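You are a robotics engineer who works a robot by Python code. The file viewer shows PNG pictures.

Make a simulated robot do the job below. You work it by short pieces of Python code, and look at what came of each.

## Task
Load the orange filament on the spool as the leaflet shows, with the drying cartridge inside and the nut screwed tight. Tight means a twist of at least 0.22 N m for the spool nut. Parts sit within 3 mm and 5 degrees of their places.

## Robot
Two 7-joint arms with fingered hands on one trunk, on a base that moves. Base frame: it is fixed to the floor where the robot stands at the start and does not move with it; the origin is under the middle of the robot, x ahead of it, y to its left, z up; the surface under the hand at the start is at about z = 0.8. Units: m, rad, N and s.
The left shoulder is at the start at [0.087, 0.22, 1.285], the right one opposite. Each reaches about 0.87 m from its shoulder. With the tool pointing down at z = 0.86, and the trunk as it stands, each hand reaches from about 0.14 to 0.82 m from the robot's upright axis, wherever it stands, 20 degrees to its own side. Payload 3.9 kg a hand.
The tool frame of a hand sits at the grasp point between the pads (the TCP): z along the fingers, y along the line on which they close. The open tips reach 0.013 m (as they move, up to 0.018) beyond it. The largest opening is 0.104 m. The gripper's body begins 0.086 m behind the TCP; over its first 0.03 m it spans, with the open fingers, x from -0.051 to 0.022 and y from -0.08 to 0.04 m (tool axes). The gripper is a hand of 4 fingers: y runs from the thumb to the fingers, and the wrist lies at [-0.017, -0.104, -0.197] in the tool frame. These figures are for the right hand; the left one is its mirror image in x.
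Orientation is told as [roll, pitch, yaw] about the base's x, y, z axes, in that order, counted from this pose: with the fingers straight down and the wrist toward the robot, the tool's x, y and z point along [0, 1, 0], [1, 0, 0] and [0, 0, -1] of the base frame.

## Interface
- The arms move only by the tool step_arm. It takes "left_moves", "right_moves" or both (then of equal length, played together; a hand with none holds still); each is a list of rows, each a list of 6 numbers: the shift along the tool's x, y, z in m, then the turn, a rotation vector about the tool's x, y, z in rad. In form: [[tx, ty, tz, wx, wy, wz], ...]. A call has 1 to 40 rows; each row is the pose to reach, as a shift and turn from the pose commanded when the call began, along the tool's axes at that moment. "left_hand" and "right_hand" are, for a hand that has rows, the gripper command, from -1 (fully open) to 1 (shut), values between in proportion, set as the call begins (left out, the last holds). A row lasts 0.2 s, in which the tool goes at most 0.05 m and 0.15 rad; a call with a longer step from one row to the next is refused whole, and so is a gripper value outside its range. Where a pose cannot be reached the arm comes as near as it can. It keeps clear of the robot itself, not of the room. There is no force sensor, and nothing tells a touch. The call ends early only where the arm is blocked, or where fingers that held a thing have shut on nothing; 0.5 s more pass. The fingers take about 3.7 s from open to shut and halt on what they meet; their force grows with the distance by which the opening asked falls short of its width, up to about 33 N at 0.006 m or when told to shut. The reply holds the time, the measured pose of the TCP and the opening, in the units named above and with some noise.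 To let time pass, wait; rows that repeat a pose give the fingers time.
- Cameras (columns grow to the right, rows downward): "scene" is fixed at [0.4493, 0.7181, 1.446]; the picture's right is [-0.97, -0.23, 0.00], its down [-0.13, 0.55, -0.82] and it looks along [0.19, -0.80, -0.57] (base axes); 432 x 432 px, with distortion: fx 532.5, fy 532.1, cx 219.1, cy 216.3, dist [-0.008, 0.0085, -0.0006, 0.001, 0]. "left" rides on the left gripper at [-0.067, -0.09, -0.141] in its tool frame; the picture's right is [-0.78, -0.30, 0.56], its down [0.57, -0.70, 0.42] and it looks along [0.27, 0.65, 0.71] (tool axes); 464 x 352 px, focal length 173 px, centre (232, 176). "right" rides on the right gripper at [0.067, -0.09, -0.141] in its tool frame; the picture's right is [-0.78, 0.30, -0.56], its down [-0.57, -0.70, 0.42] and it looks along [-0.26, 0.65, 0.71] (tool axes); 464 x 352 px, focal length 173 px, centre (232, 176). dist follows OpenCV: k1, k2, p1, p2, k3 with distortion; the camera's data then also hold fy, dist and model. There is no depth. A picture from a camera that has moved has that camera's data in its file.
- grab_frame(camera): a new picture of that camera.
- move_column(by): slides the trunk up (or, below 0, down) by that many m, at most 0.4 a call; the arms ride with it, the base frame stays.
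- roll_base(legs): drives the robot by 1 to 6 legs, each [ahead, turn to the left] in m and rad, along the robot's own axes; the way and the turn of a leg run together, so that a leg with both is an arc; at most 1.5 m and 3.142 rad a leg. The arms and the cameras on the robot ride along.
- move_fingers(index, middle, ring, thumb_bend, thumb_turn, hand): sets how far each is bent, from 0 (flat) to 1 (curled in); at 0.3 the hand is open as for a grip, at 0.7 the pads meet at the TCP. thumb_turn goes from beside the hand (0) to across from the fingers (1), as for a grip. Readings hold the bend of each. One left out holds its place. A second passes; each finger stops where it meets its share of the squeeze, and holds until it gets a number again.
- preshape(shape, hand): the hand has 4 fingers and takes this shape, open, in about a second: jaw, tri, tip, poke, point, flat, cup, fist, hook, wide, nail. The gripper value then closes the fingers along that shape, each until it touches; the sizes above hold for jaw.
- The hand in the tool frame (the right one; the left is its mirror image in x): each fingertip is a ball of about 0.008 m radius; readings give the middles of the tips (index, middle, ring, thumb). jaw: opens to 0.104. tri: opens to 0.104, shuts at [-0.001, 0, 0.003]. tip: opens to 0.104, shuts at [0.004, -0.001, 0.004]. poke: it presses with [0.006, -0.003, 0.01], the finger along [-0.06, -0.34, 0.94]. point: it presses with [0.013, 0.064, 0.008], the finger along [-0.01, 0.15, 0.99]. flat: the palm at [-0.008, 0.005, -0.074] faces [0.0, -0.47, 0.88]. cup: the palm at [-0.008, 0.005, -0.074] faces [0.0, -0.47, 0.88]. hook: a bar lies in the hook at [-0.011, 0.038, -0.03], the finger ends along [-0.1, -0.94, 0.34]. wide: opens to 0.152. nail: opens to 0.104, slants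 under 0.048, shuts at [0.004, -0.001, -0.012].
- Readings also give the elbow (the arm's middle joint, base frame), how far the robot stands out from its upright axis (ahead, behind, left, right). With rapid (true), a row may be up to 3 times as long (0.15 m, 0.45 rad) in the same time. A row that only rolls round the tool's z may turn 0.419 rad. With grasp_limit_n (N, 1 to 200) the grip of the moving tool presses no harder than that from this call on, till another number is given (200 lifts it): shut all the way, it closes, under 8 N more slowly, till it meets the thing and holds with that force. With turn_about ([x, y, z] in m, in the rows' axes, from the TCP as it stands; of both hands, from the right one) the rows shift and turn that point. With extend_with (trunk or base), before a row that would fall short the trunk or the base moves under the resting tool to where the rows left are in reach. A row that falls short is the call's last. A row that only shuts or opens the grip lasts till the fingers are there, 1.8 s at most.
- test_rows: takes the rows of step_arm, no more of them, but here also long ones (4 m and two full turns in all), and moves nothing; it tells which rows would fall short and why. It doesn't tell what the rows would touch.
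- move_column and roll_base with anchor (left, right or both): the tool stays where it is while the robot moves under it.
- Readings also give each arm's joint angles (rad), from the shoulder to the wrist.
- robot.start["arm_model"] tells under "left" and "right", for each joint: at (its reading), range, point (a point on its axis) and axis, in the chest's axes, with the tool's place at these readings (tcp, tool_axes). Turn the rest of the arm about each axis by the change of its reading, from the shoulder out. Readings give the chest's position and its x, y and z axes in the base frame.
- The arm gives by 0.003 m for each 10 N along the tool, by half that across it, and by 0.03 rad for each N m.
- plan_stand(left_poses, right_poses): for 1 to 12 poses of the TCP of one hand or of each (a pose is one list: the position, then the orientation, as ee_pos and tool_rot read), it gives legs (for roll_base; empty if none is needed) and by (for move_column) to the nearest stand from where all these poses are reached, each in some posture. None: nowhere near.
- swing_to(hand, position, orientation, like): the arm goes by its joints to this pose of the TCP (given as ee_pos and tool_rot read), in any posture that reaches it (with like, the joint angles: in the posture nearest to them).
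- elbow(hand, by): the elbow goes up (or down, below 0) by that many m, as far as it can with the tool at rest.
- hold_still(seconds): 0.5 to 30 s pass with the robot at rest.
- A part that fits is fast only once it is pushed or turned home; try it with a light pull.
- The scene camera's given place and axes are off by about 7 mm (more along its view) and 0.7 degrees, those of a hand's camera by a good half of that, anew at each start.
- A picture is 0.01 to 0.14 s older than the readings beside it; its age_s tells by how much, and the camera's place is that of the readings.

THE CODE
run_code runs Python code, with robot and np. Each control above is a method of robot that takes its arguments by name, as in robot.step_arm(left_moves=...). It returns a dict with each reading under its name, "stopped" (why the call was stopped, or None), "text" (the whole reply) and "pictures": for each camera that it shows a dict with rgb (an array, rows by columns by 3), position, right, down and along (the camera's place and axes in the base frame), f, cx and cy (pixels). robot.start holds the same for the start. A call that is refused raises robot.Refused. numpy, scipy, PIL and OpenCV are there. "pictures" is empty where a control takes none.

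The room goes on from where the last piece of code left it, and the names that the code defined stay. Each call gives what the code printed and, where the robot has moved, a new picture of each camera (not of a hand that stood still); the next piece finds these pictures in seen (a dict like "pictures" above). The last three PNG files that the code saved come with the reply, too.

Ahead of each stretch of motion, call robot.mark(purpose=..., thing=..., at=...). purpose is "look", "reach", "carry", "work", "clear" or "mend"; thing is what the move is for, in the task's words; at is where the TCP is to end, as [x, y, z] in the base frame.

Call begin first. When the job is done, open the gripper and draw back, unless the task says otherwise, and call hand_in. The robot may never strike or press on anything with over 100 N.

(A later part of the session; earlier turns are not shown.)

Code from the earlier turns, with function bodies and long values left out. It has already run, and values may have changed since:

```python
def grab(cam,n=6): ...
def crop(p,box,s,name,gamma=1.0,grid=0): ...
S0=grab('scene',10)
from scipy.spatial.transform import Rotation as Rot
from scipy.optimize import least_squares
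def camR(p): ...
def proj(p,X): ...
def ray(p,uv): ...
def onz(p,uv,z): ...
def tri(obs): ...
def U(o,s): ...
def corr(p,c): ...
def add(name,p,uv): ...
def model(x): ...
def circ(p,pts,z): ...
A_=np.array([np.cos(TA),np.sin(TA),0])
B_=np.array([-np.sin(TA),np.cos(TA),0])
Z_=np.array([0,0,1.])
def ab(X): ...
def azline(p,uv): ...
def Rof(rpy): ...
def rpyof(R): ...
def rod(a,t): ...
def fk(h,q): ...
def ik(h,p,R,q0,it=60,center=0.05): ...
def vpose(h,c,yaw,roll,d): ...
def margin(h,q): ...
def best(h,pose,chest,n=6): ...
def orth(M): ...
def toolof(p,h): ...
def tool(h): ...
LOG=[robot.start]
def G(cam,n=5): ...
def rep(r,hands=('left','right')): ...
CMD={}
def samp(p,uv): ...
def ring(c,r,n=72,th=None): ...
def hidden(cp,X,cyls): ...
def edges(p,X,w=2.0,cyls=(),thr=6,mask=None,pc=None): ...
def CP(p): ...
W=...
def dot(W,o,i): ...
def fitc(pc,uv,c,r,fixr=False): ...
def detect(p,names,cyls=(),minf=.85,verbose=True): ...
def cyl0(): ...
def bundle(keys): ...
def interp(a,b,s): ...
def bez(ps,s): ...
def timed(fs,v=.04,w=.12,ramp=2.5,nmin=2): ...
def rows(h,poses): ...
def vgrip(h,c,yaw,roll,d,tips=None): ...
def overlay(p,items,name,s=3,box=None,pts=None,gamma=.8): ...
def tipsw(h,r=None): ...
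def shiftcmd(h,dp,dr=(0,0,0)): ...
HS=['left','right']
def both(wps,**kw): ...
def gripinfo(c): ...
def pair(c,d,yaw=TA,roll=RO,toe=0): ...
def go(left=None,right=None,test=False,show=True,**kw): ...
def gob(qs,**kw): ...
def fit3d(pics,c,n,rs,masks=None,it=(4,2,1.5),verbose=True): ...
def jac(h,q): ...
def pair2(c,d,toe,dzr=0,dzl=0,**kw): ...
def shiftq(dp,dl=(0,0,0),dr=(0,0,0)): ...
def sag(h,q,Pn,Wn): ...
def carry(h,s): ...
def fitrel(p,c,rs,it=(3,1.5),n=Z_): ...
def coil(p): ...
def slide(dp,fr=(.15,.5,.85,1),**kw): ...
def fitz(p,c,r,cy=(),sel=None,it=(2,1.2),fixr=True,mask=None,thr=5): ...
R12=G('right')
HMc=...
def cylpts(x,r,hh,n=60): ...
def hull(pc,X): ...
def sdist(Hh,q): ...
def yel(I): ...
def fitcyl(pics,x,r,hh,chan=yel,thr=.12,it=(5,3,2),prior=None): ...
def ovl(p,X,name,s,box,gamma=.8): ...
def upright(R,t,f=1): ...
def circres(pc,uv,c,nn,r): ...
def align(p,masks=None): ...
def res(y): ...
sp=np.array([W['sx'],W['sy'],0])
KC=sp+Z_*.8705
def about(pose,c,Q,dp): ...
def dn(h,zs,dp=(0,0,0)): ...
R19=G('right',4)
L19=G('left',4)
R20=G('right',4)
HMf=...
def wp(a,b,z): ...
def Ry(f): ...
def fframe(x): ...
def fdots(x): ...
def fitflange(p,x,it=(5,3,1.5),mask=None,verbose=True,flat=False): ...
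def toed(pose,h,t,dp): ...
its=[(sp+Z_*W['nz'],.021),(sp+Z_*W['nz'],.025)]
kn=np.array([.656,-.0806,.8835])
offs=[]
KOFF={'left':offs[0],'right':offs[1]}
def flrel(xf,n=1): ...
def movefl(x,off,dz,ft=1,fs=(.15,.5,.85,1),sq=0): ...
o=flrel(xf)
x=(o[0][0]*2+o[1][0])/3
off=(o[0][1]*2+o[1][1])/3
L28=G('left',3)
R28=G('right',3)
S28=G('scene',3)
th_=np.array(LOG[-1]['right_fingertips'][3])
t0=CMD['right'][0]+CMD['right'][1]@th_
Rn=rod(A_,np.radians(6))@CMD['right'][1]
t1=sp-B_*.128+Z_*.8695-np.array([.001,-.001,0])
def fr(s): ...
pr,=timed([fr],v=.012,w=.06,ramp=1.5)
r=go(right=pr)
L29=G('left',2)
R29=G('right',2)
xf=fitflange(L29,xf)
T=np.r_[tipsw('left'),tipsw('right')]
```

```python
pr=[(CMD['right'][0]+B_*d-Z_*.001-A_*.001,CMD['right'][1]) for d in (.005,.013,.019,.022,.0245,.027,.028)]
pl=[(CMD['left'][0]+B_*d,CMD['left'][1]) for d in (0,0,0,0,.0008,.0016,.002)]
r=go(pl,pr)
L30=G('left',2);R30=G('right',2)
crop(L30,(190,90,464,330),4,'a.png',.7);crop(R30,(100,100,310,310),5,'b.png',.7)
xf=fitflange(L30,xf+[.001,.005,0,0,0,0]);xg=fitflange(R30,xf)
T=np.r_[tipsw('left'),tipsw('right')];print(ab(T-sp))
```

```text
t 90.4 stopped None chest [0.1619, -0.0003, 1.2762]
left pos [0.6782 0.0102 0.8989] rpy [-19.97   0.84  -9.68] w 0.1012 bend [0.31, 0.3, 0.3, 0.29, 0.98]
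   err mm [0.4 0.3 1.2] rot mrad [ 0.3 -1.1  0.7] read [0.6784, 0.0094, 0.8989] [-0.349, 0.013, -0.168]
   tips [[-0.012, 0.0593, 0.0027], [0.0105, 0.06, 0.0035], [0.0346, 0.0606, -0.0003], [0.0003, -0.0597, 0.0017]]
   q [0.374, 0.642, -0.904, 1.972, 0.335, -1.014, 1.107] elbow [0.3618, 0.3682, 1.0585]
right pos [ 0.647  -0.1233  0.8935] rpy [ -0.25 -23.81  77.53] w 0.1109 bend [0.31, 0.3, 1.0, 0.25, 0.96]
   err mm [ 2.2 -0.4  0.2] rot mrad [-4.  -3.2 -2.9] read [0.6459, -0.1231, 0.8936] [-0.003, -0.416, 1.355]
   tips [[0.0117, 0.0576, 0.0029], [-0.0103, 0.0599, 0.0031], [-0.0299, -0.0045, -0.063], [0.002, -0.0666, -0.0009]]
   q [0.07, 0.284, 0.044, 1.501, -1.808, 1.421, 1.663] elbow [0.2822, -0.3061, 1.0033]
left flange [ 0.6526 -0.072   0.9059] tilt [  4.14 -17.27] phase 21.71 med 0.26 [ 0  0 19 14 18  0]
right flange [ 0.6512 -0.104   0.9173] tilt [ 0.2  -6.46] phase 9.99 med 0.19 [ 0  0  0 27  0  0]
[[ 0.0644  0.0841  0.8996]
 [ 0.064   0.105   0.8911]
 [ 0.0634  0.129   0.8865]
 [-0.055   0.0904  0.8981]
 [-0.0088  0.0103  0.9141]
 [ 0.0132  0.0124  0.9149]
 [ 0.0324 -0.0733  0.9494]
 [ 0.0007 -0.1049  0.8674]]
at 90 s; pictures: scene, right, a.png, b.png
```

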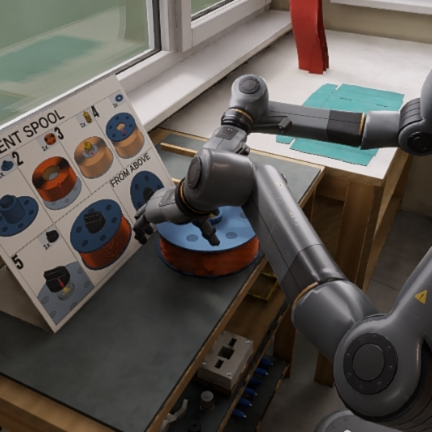

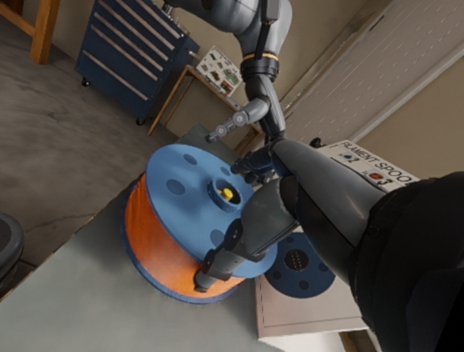

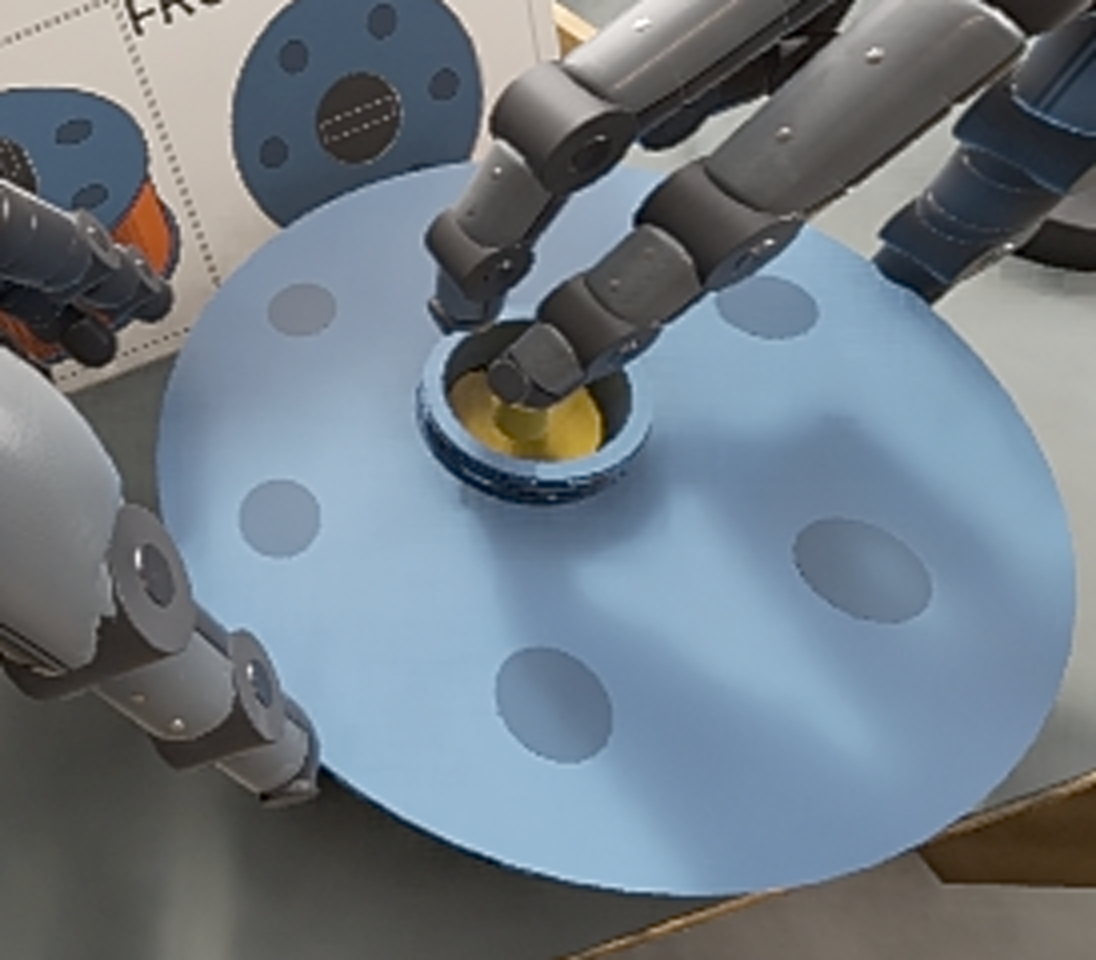

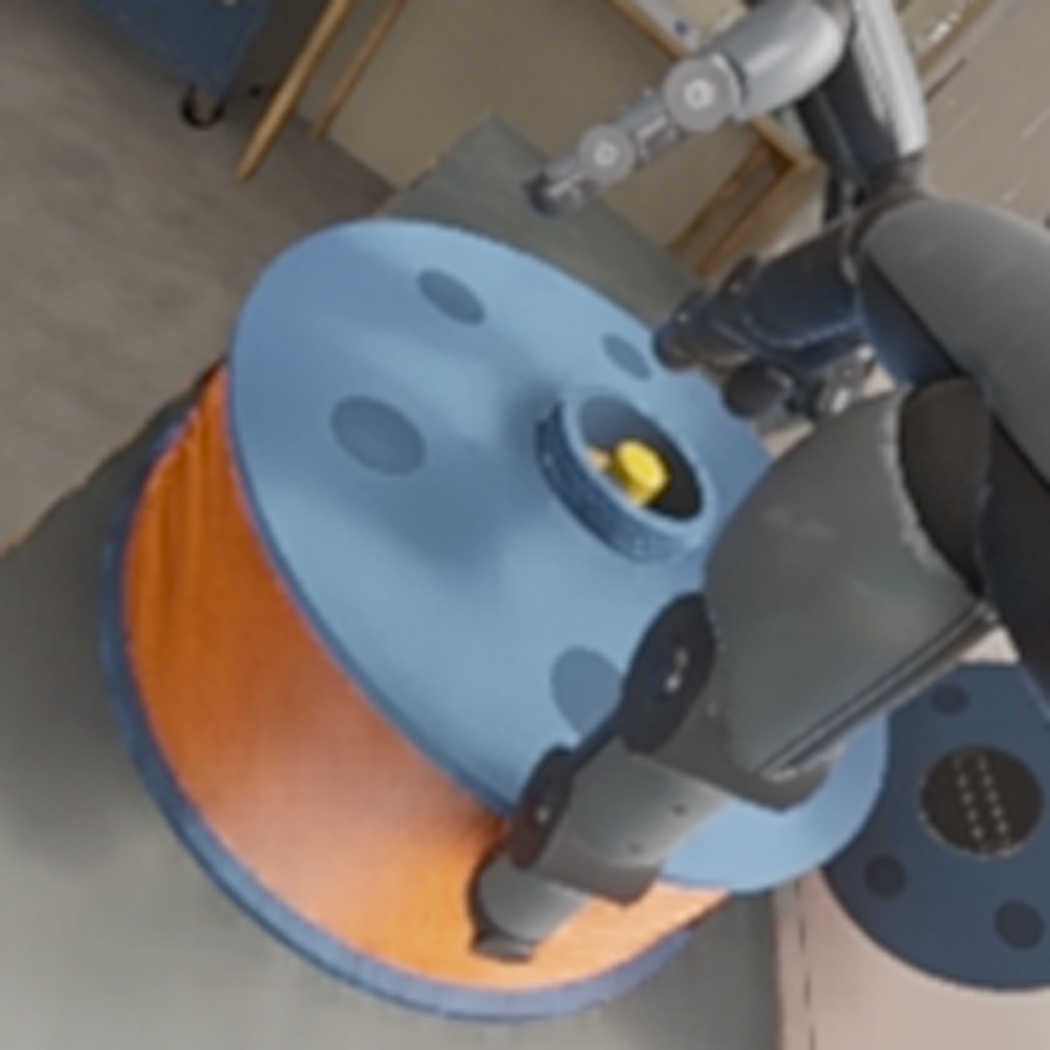

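```python
xf=fitflange(L30,np.r_[sp[:2],.874,0,0,.37]);xg=fitflange(R30,xf)
NC=np.array([.634,-.3135,.827])
for z in (.824,.827,.830): print(z,[fitz(p,np.r_[NC[:2],z],.0335,fixr=False,it=(3,2,1.2)) for p in (R20,R12)])
def nutpts(c,ang,hb=.018,hw=.02,r=.0335,L=.0265,t=.0053):
    e=np.array([np.cos(ang),np.sin(ang),0]);n=np.cross(Z_,e);s=np.linspace(-1,1,15)[:,None]
    top=np.r_[s*L*e+t*n,s*L*e-t*n,L*e+s[::4]*t*n,-L*e+s[::4]*t*n]+c+Z_*hw
    return np.r_[ring(c,r),ring(c-Z_*hb,r),top]
X=nutpts(NC,np.radians(23.5))
ovl(R20,X,'a.png',8,(0,210,135,335),.6);ovl(R12,X,'b.png',16,(195,148,250,200),.6);ovl(S0,X,'c.png',20,(222,163,265,198),.6)
print([l for l in LOG[-1]['text'].split('\n') if 'allow' in l])
```

```text
left flange [ 0.6545 -0.0788  0.8738] tilt [-0.1  -0.09] phase 20.5 med 0.09 [40 40 40 40 31  0]
right flange [ 0.6561 -0.078   0.875 ] tilt [ 0.02 -0.07] phase 20.55 med 0.12 [ 0 22 40 40 19  0]
0.824 [array([ 0.6348, -0.3128,  0.0344,  0.0656, 94.    ]), array([ 0.6378, -0.3124,  0.0338,  0.2437, 75.    ])]
0.827 [array([ 0.6349, -0.3131,  0.0339,  0.0676, 94.    ]), array([ 0.635 , -0.3128,  0.0334,  0.254 , 77.    ])]
0.83 [array([ 0.635 , -0.3134,  0.0334,  0.0677, 94.    ]), array([ 0.6326, -0.3138,  0.0335,  0.2459, 74.    ])]
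["left joints allow a turn about the tool's z of: [0.873, -1.396]", "right joints allow a turn about the tool's z of: [1.396, -6.283]"]
at 90 s; pictures: a.png, b.png, c.png
```

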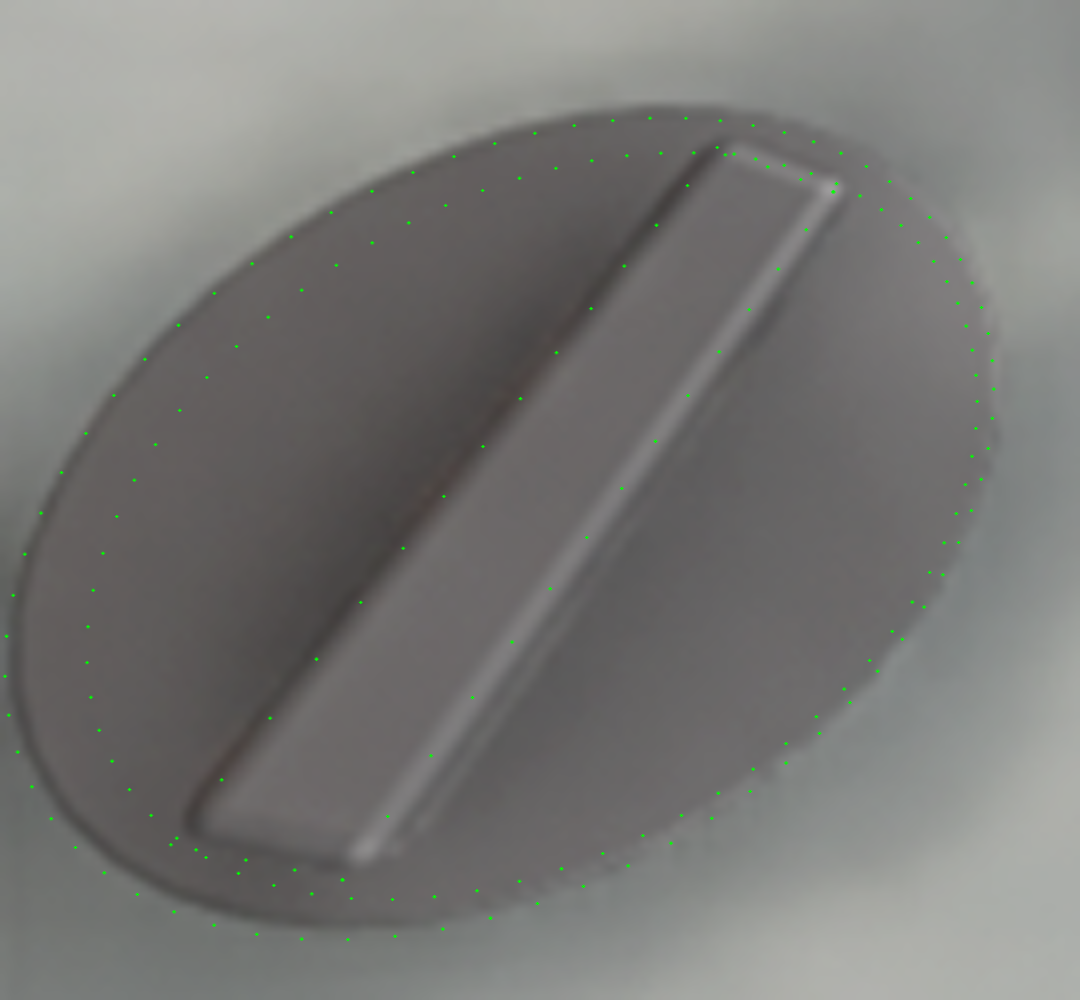

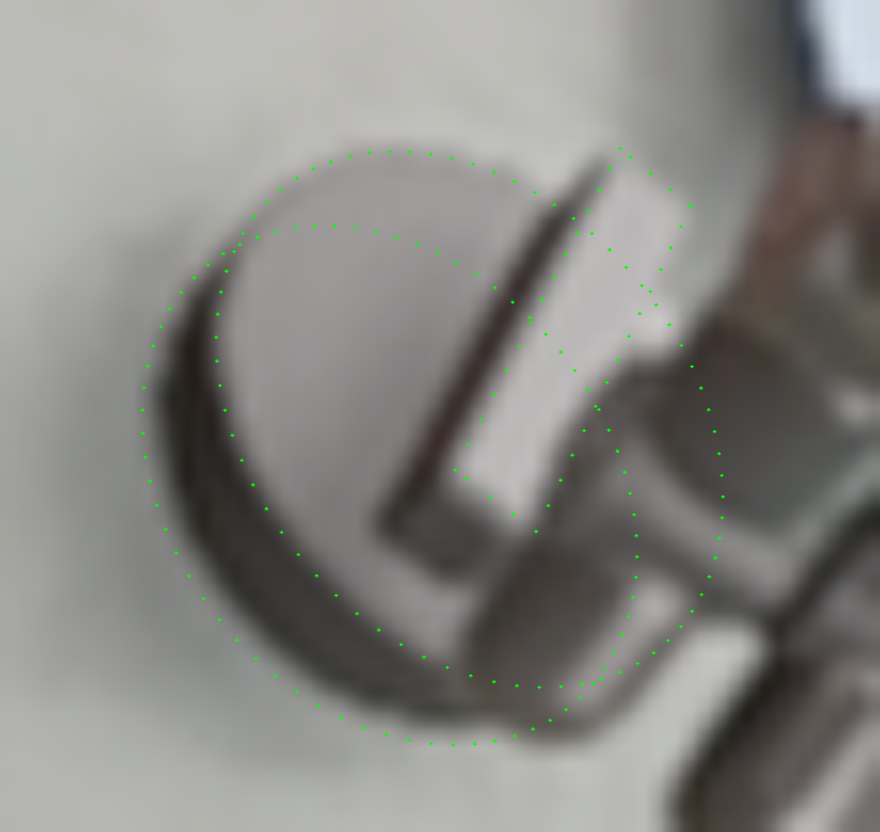

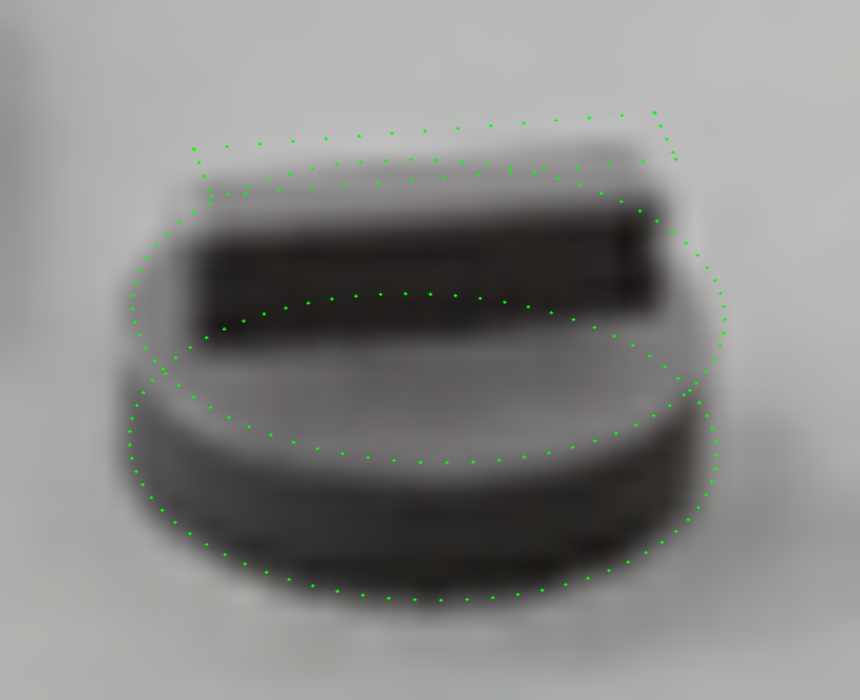

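```python
W['sx'],W['sy']=.6550,-.0792
sp=np.array([W['sx'],W['sy'],0]);KC=sp+Z_*.8705
NC=np.array([.6352,-.3127,.8245])
def Ryaw(d): return Rof([0,0,np.radians(d)])
RN=Ryaw(113); pre=(NC+Z_*.025-[.0015,0,0],RN); c=CMD['right']
lt=(CMD['left'][0]+B_*.035+Z_*.005,CMD['left'][1])
pl,pr=timed([lambda s:interp(CMD['left'],lt,min(1,2*s)),lambda s:bez([c,(c[0]-B_*.06+Z_*.02,c[1]),(pre[0]+Z_*.075+B_*.02,interp(c,pre,.7)[1]),pre],s)],v=.035,w=.125)
TT=np.array(LOG[-1]['right_fingertips'])
for p,R in pr: print(ab(p+TT[[0,3]]@R.T-sp).round(3).tolist())
gN=(NC-Z_*.001,RN); hov=(sp+Z_*.908,Ryaw(175))
pc_,=timed([lambda s:bez([gN,(gN[0]+Z_*.1,RN),(hov[0]+Z_*.03-B_*.08,Ryaw(165)),hov],s)],v=.04,w=.14)
go(right=pr+[gN]+pc_+[(sp+Z_*.895,Ryaw(y_)) for y_ in np.arange(175,-20,-20)],test=True)
```

```text
[[-0.012, 0.001, 0.917], [-0.002, -0.114, 0.87]]
[[-0.012, -0.019, 0.921], [0.001, -0.135, 0.876]]
[[-0.012, -0.049, 0.924], [0.009, -0.166, 0.884]]
[[-0.011, -0.08, 0.922], [0.02, -0.196, 0.889]]
[[-0.011, -0.108, 0.917], [0.031, -0.223, 0.891]]
[[-0.01, -0.133, 0.908], [0.042, -0.245, 0.89]]
[[-0.011, -0.156, 0.894], [0.052, -0.264, 0.884]]
[[-0.012, -0.177, 0.875], [0.06, -0.279, 0.872]]
[[-0.013, -0.189, 0.856], [0.065, -0.286, 0.858]]
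[[-0.014, -0.192, 0.847], [0.066, -0.288, 0.85]]
32 every row is in reach
right fingertips at the last pose, as now bent (base frame): [[0.716, -0.072, 0.892], [0.716, -0.095, 0.892], [0.65, -0.108, 0.959], [0.59, -0.071, 0.896]]
at 90 s; pictures: scene
```

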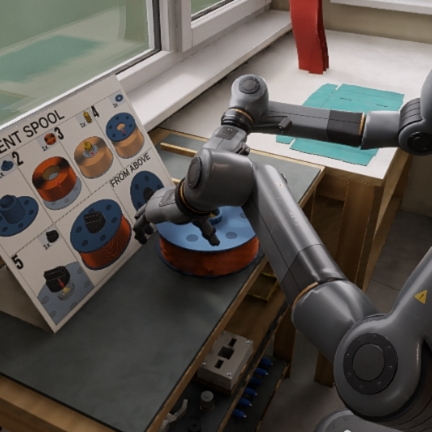

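```python
robot.mark(purpose='reach',thing='spool nut',at=[.635,-.313,.824])
r=go(pl,pr,right_hand=-.65)
R31=G('right',3);S31=G('scene',3);L31=G('left',3)
X=nutpts(NC,np.radians(23.5),.016,.018,.034)
ovl(R31,X,'a.png',7,(160,140,300,290),.6);ovl(S31,X,'b.png',12,(205,135,285,200),.6)
xf=fitflange(L31,xf); print(fitz(L31,sp+Z_*W['nz'],.021),fitz(R31,sp+Z_*W['nz'],.021), r['right_shape'])
f=fitz(R31,NC,.034,mask=HMf); tp,R=toolof(R31,'right'); print(f,R.T@(np.r_[f[:2],NC[2]]-tp))
```

```text
t 92.8 stopped None chest [0.1619, -0.0002, 1.2759]
left pos [0.6861 0.0448 0.9036] rpy [-19.9    0.91  -9.58] w 0.1011 bend [0.32, 0.3, 0.3, 0.29, 0.98]
   err mm [0.8 0.7 0.9] rot mrad [ 1.8 -0.1  2.3] read [0.6864, 0.0432, 0.9026] [-0.349, 0.013, -0.168]
   tips [[-0.0118, 0.0591, 0.0028], [0.0105, 0.06, 0.0035], [0.0346, 0.0606, -0.0003], [0.0003, -0.0597, 0.0017]]
   q [0.354, 0.726, -0.85, 2.0, 0.417, -0.979, 1.056] elbow [0.356, 0.3907, 1.0669]
right pos [ 0.6349 -0.3135  0.8487] rpy [ -0.21  -0.09 113.27] w 0.0839 bend [0.37, 0.37, 0.95, 0.38, 0.98]
   err mm [ 1.2 -0.8 -0.8] rot mrad [ 2.9 -2.7  4.6] read [0.6339, -0.3129, 0.8479] [-0.003, -0.003, 1.977]
   tips [[0.0111, 0.0497, 0.0038], [-0.0114, 0.05, 0.0038], [-0.0298, -0.007, -0.054], [0.0002, -0.0523, 0.0031]]
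   q [0.316, 0.702, -0.134, 1.124, -1.843, 1.763, 1.082] elbow [0.3502, -0.3988, 1.0781]
left flange [ 0.6544 -0.0787  0.8735] tilt [ 0.04 -0.11] phase 20.6 med 0.1 [40 40 40 35 40 40]
[  0.654   -0.0793   0.021    0.0856 120.    ] [ 0.6549 -0.0788  0.021   0.7173 99.    ] tri
[ 0.6364 -0.3112  0.034   0.1307 66.    ] [-0.0022  0.0015  0.0242]
at 93 s; pictures: scene, right, left, a.png, b.png
```

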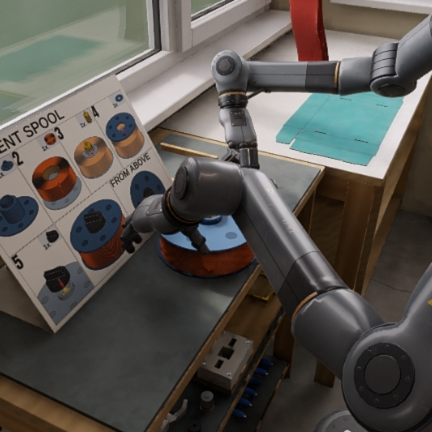

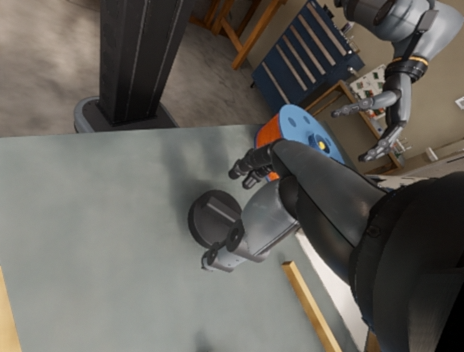

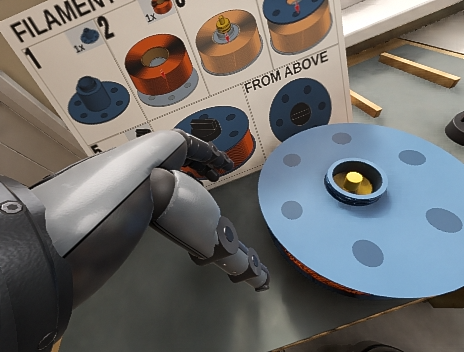

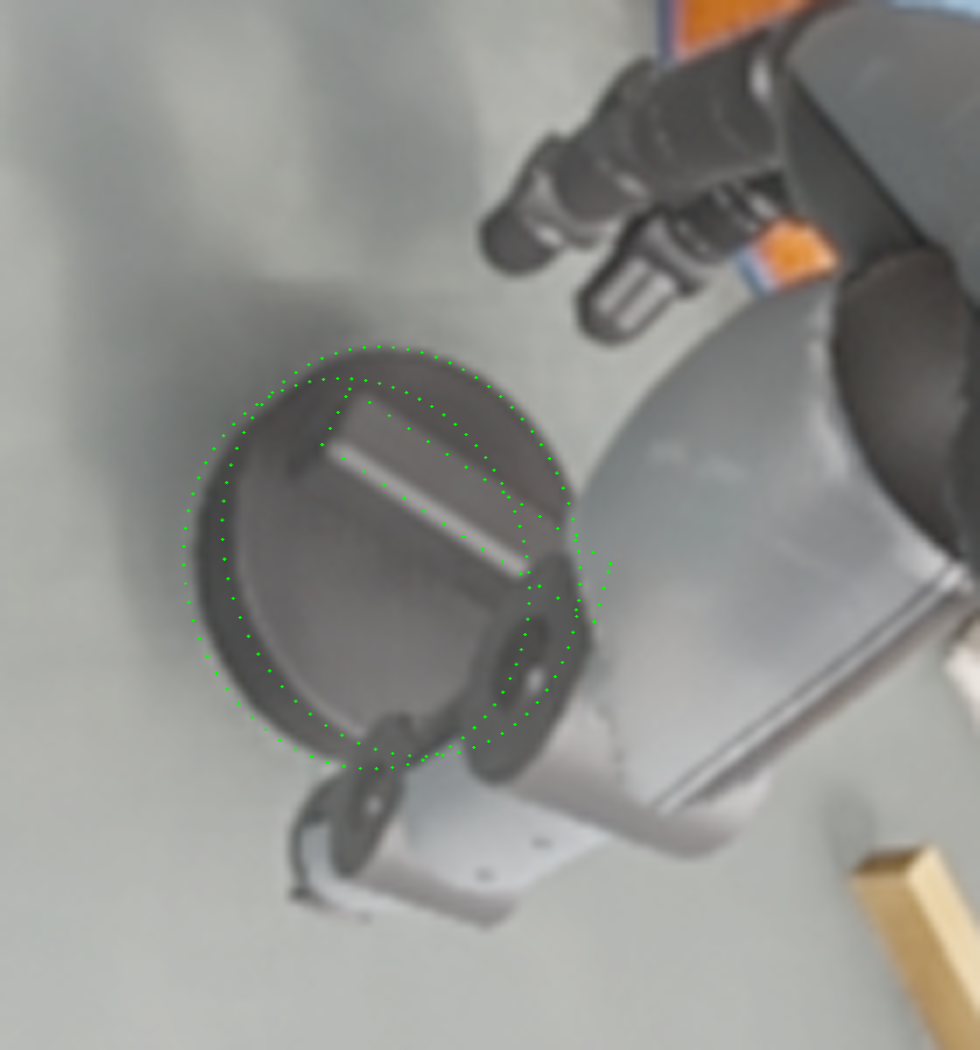

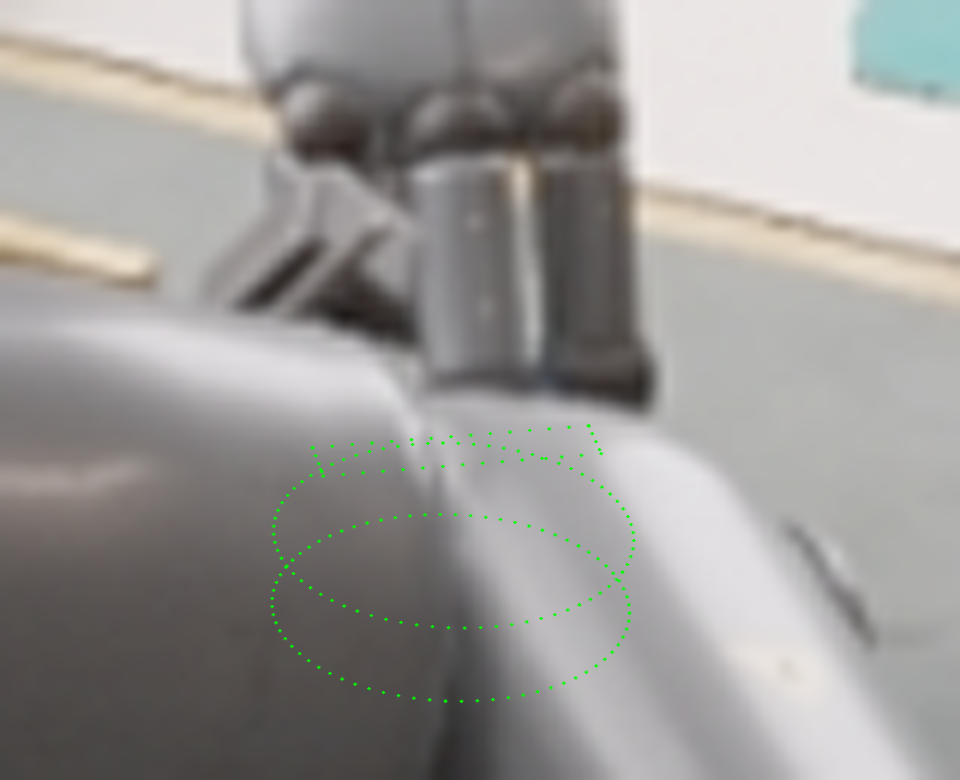

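```python
r=go(right=dn('right',(.005,.014,.022,.0255),RN@np.array([-.0015,.0015,0])),show=False)
r=go(right=dn('right',(0,)),right_hand=1,grasp_limit_n=14)
robot.mark(purpose='carry',thing='spool nut',at=[.654,-.079,.9])
r=go(right=dn('right',(-.003,-.010,-.018,-.022)))
R32=G('right',3);L32=G('left',3);tp,R=toolof(R32,'right')
X=nutpts(tp+R@np.array([0,0,-.0015]),np.radians(23.5),.016,.018,.0335)
ovl(R32,X,'a.png',8,(170,140,300,280),.6);crop(L32,(400,60,464,160),10,'b.png',.6);
```

```text
t 95.5 stopped None chest [0.162, -0.0001, 1.2759]
right pos [ 0.6351 -0.3108  0.8238] rpy [ -0.1   -0.05 113.31] w 0.0603 bend [0.47, 0.47, 0.98, 0.47, 1.0]
   err mm [ 0.6 -0.1 -0.2] rot mrad [ 1.5 -1.2  5.4] read [0.6355, -0.31, 0.8243] [-0.001, -0.003, 1.976]
   tips [[0.0095, 0.0381, 0.004], [-0.0111, 0.0377, 0.0039], [-0.0301, -0.0069, -0.0596], [0.0, -0.0394, 0.0029]]
   q [0.328, 0.677, -0.161, 1.052, -1.861, 1.719, 1.038] elbow [0.3553, -0.3932, 1.0738]
t 96.7 stopped None chest [0.162, -0.0001, 1.2759]
right pos [ 0.6367 -0.3114  0.8449] rpy [ -0.24  -0.04 113.26] w 0.0594 bend [0.47, 0.48, 1.0, 0.47, 1.0]
   err mm [ 2.2 -0.7 -1.1] rot mrad [ 2.4 -3.6  4.5] read [0.6362, -0.3087, 0.8457] [-0.003, -0.003, 1.976]
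   tips [[0.0102, 0.0367, 0.0038], [-0.0111, 0.0377, 0.0039], [-0.0307, -0.0053, -0.0641], [0.0005, -0.0404, 0.0037]]
   q [0.323, 0.702, -0.15, 1.114, -1.838, 1.752, 1.082] elbow [0.3473, -0.3992, 1.0771]
at 97 s; pictures: scene, right, a.png, b.png
```

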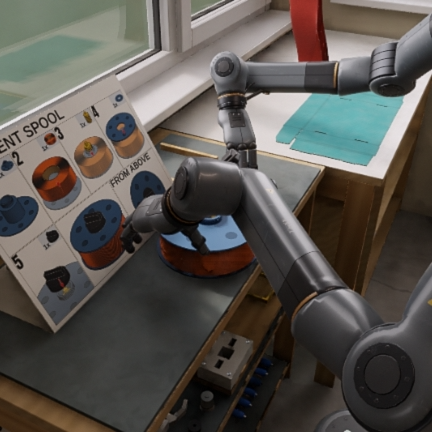

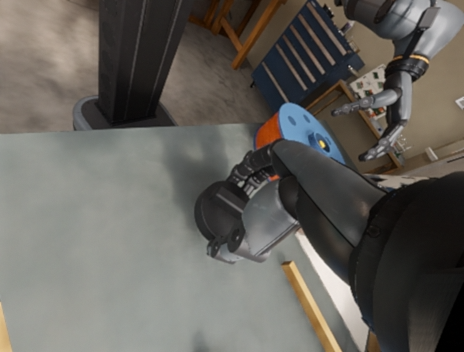

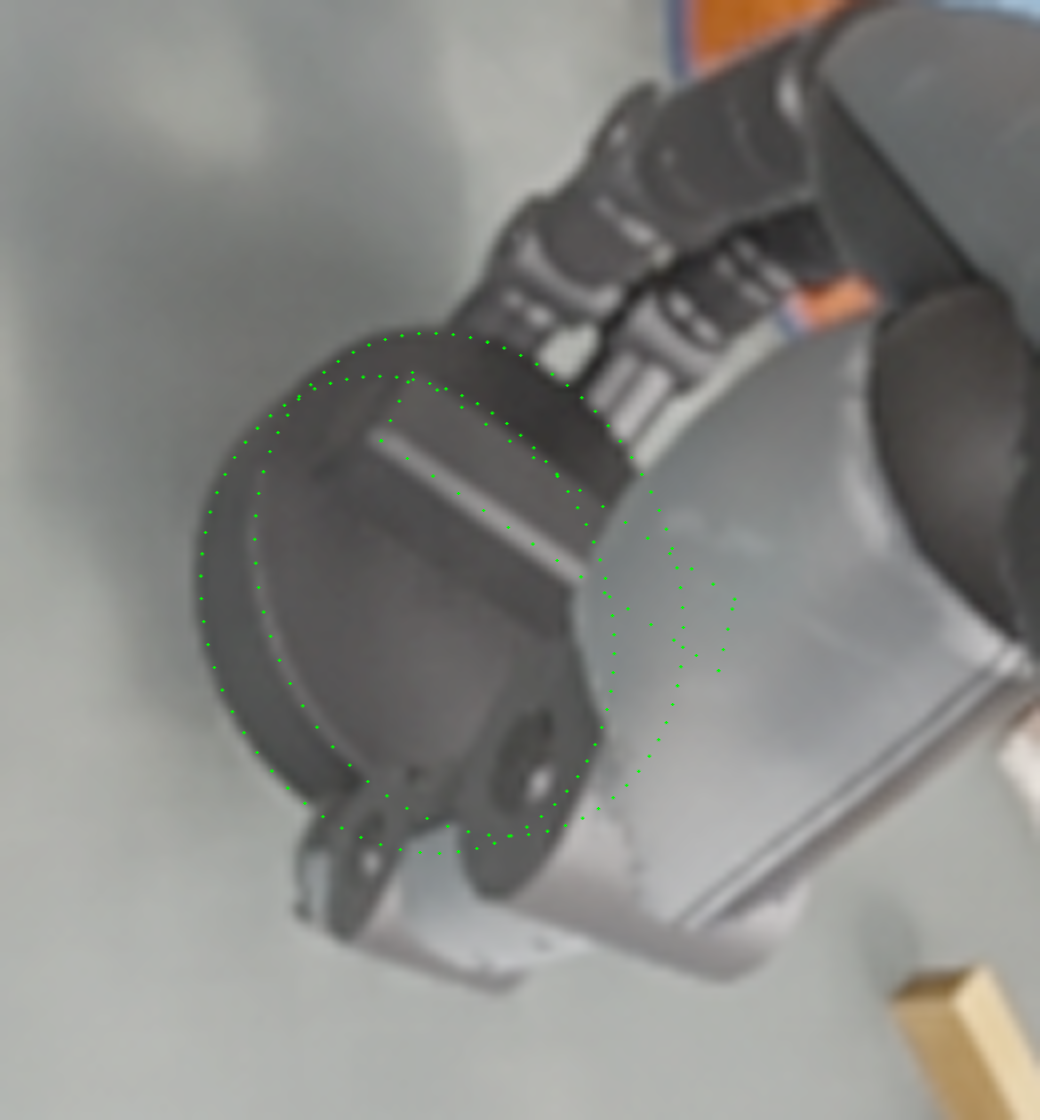

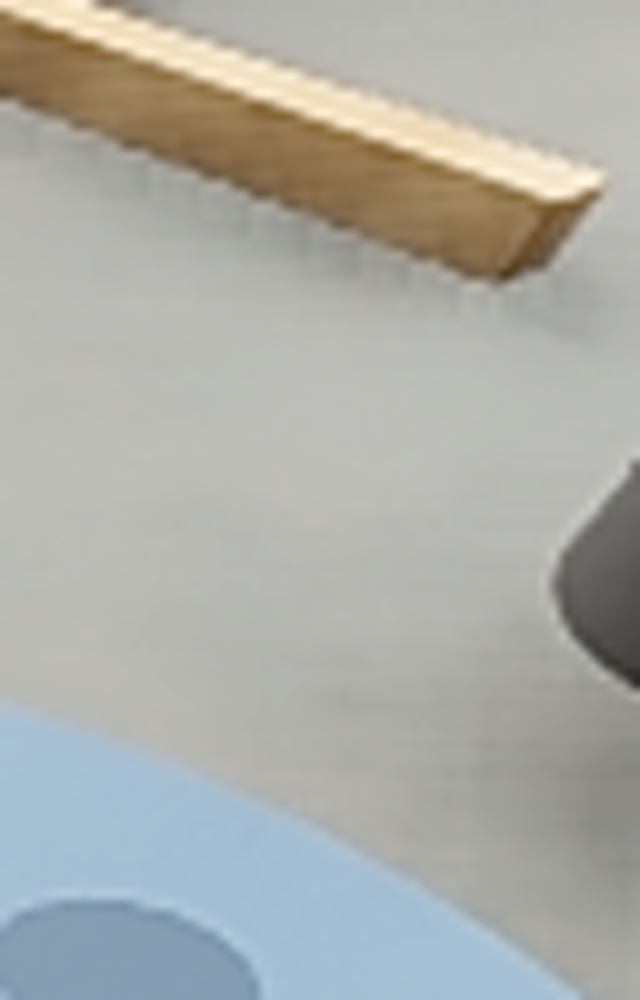

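```python
W['sx'],W['sy']=.6542,-.0790
sp=np.array([W['sx'],W['sy'],0]);KC=sp+Z_*.8705
hov=(sp+Z_*.905-[.0015,-.0005,0],Ryaw(172)); c=CMD['right']
pr,=timed([lambda s:bez([c,(c[0]+Z_*.09+B_*.01,Ryaw(130)),(hov[0]+Z_*.035-B_*.08,Ryaw(160)),hov],s)],v=.035,w=.125)
print([ab(p-sp)[0].round(3).tolist() for p,R in pr])
r=go(right=pr); print([l for l in r['text'].split('\n') if 'allow' in l])
R33=G('right',3);L33=G('left',3);tp,R=toolof(R33,'right')
X=np.r_[nutpts(tp+R@np.array([0.0005,-0.0005,-.0015]),np.radians(82.5),.016,.018,.0335),ring(sp+Z_*.874,.025)]
ovl(R33,X,'a.png',8,(160,150,290,290),.6);ovl(L33,X,'b.png',10,(300,110,420,225),.6);
```

```text
[[0.03, -0.229, 0.855], [0.029, -0.222, 0.875], [0.026, -0.205, 0.895], [0.022, -0.183, 0.91], [0.017, -0.157, 0.919], [0.012, -0.129, 0.924], [0.007, -0.097, 0.925], [0.003, -0.064, 0.923], [-0.0, -0.031, 0.916], [-0.001, -0.009, 0.909], [-0.002, 0.0, 0.905]]
t 99.4 stopped None chest [0.1621, 0.0001, 1.2755]
right pos [ 0.6549 -0.0786  0.9039] rpy [  0.09   0.28 172.13] w 0.0585 bend [0.47, 0.48, 1.0, 0.48, 0.99]
   err mm [ 2.2 -0.1 -1.1] rot mrad [-2.2 -4.7  2.2] read [0.655, -0.0768, 0.9042] [0.002, 0.003, 3.005]
   tips [[0.0102, 0.0367, 0.0038], [-0.0111, 0.0377, 0.0039], [-0.0305, -0.004, -0.0654], [0.0011, -0.0403, 0.0023]]
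   q [1.012, 0.499, -1.08, 0.972, -1.538, 1.829, 0.763] elbow [0.5011, -0.2938, 1.1587]
["right joints allow a turn about the tool's z of: [2.094, -1.745]"]
at 99 s; pictures: scene, right, a.png, b.png
```

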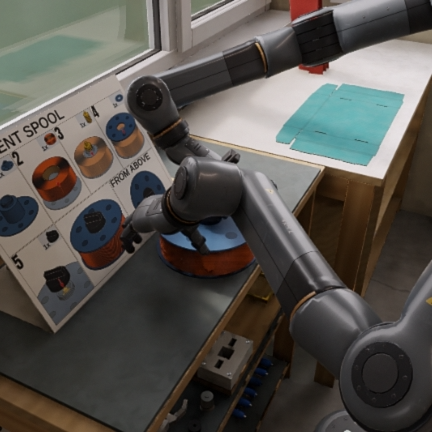

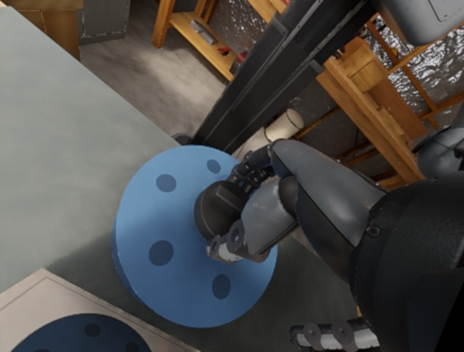

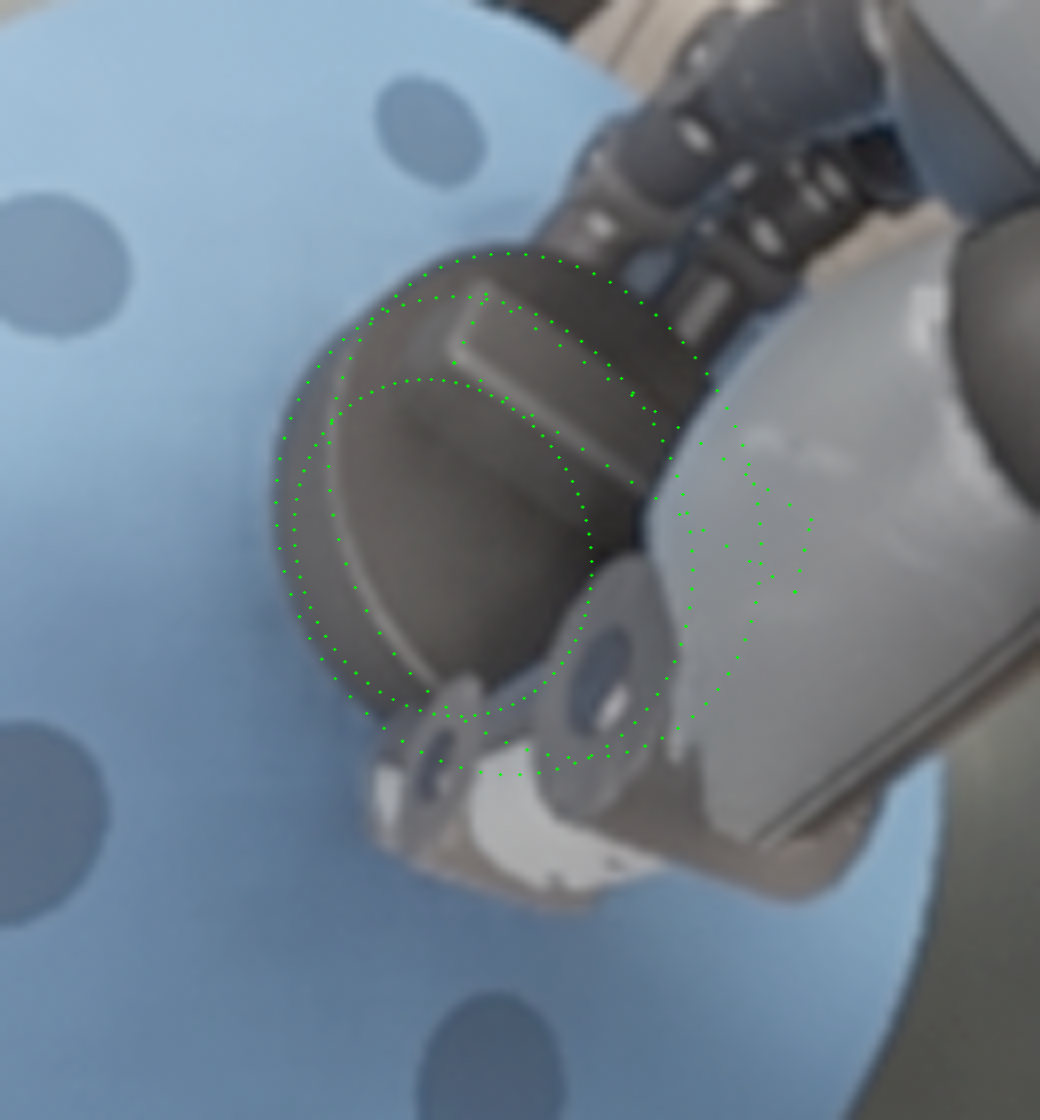

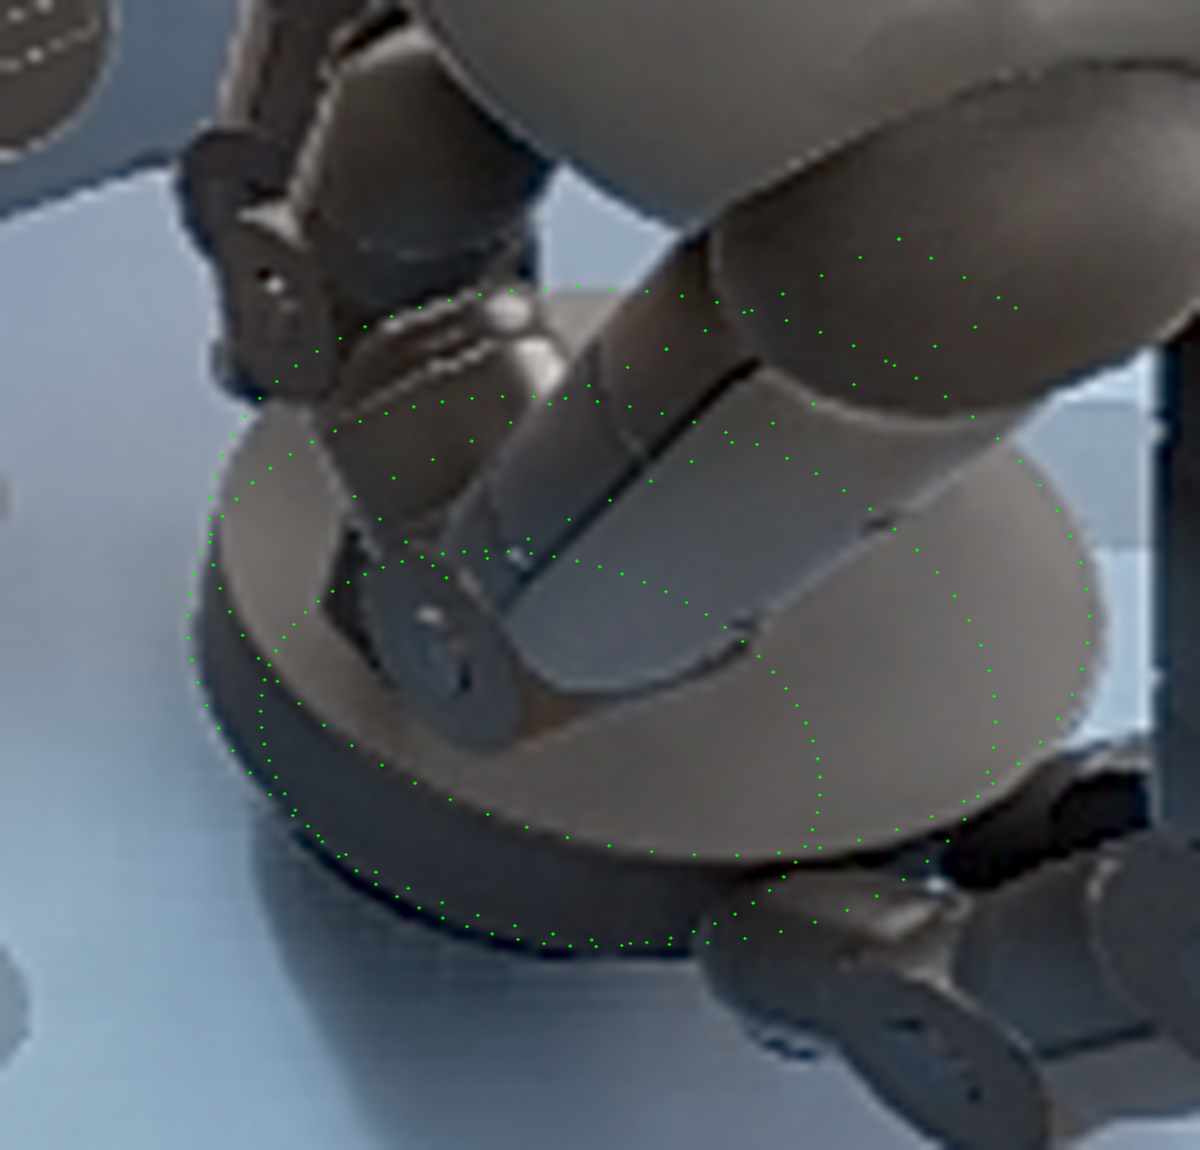

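```python
FL=np.r_[sp[0]+.0003,sp[1]+.0004,.8738,0,0,np.radians(20.6)]
def alignF(p,x0=None,verbose=True):
    p.pop('d',None); x=fitflange(p,FL if x0 is None else x0,verbose=verbose,mask=HMf if p['cam']=='right' else None)
    Q=upright(np.eye(3),x[3:5]); pc=CP(p); newp=FL[:3]+Q@(pc['position']-x[:3]); Rc_=camR(pc)
    p['d']=np.r_[Rc_@(newp-pc['position']),Rot.from_matrix(((Rc_@Q.T)@Rc_.T).T).as_rotvec()]
    return x
def fitnut(pics,x,r=.0337,hb=.016,it=(3,2,1.2),tiltw=.003):
    x=np.array(x,float);t=np.linspace(0,2*np.pi,120,endpoint=False)
    for w in it:
        nn,e1,e2=fframe(x);cs=np.outer(np.cos(t),e1)+np.outer(np.sin(t),e2);E=[]
        for p in pics:
            pc=CP(p)
            for dz in (0,hb):
                X=x[:3]-nn*dz+r*cs; uv,ok=edges(p,X,w,thr=4,pc=pc,mask=HMf if p['cam']=='right' else None)
                if dz: uv=uv[(((pc['position']-X)*cs).sum(1)>.015)[ok]]
                E.append((dz,pc['position'],ray(pc,uv)))
        def res(y):
            nn,_,_=fframe(y);o=[]
            for dz,cp,d in E:
                c=y[:3]-nn*dz;Q=cp+(((c-cp)@nn)/(d@nn))[:,None]*d;o.append(np.linalg.norm(Q-c,axis=1)-r)
            return np.r_[np.concatenate(o),y[3:5]*tiltw]
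        s=least_squares(res,x,loss='cauchy',f_scale=.0003,x_scale=[.001]*3+[.02]*2,max_nfev=30);x=s.x
    print('nut top off mm',((x[:2]-sp[:2])*1000).round(1),'z',x[2].round(4),'gap to flange mm',round((x[2]-hb-FL[2])*1000,1),'tilt',np.degrees(x[3:5]).round(1),'med',round(np.median(np.abs(s.fun))*1000,2),[len(e[2]) for e in E]);return x
alignF(L33);alignF(R33)
xn=fitnut([L33,R33],np.r_[sp[:2],.9055,0,0])
X=cylpts(xn,.0337,-.016)
ovl(R33,X,'a.png',8,(160,150,290,290),.6);ovl(L33,X,'b.png',10,(300,110,420,225),.6);
c=CMD['right']; go(right=[(c[0]-Z_*.008,Ryaw(y_)) for y_ in np.arange(172,-20,-12)],test=True)
```

```text
left flange [ 0.6544 -0.0787  0.8734] tilt [ 0.05 -0.38] phase 20.6 med 0.09 [40 40 31 16  0  0]
right flange [ 0.6539 -0.0783  0.8742] tilt [-0.01  0.28] phase 20.61 med 0.1 [31  0  0 40 40 40]
nut top off mm [ 0.1 -0.1] z 0.9061 gap to flange mm 16.3 tilt [-0.1 -0.6] med 0.19 [94, 34, 38, 4]
16 right hand would fall short: row 16 (row 16: the arm would meet the other arm; short by 0.0 m and 1.344 rad; another posture of the arm reaches the last pose; with extend_with the robot looks for a place from which the rows are in reach)
right fingertips at the last pose, as now bent (base frame): [[0.692, -0.073, 0.893], [0.69, -0.094, 0.893], [0.646, -0.107, 0.962], [0.615, -0.072, 0.894]]
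at 99 s; pictures: scene, a.png, b.png
```

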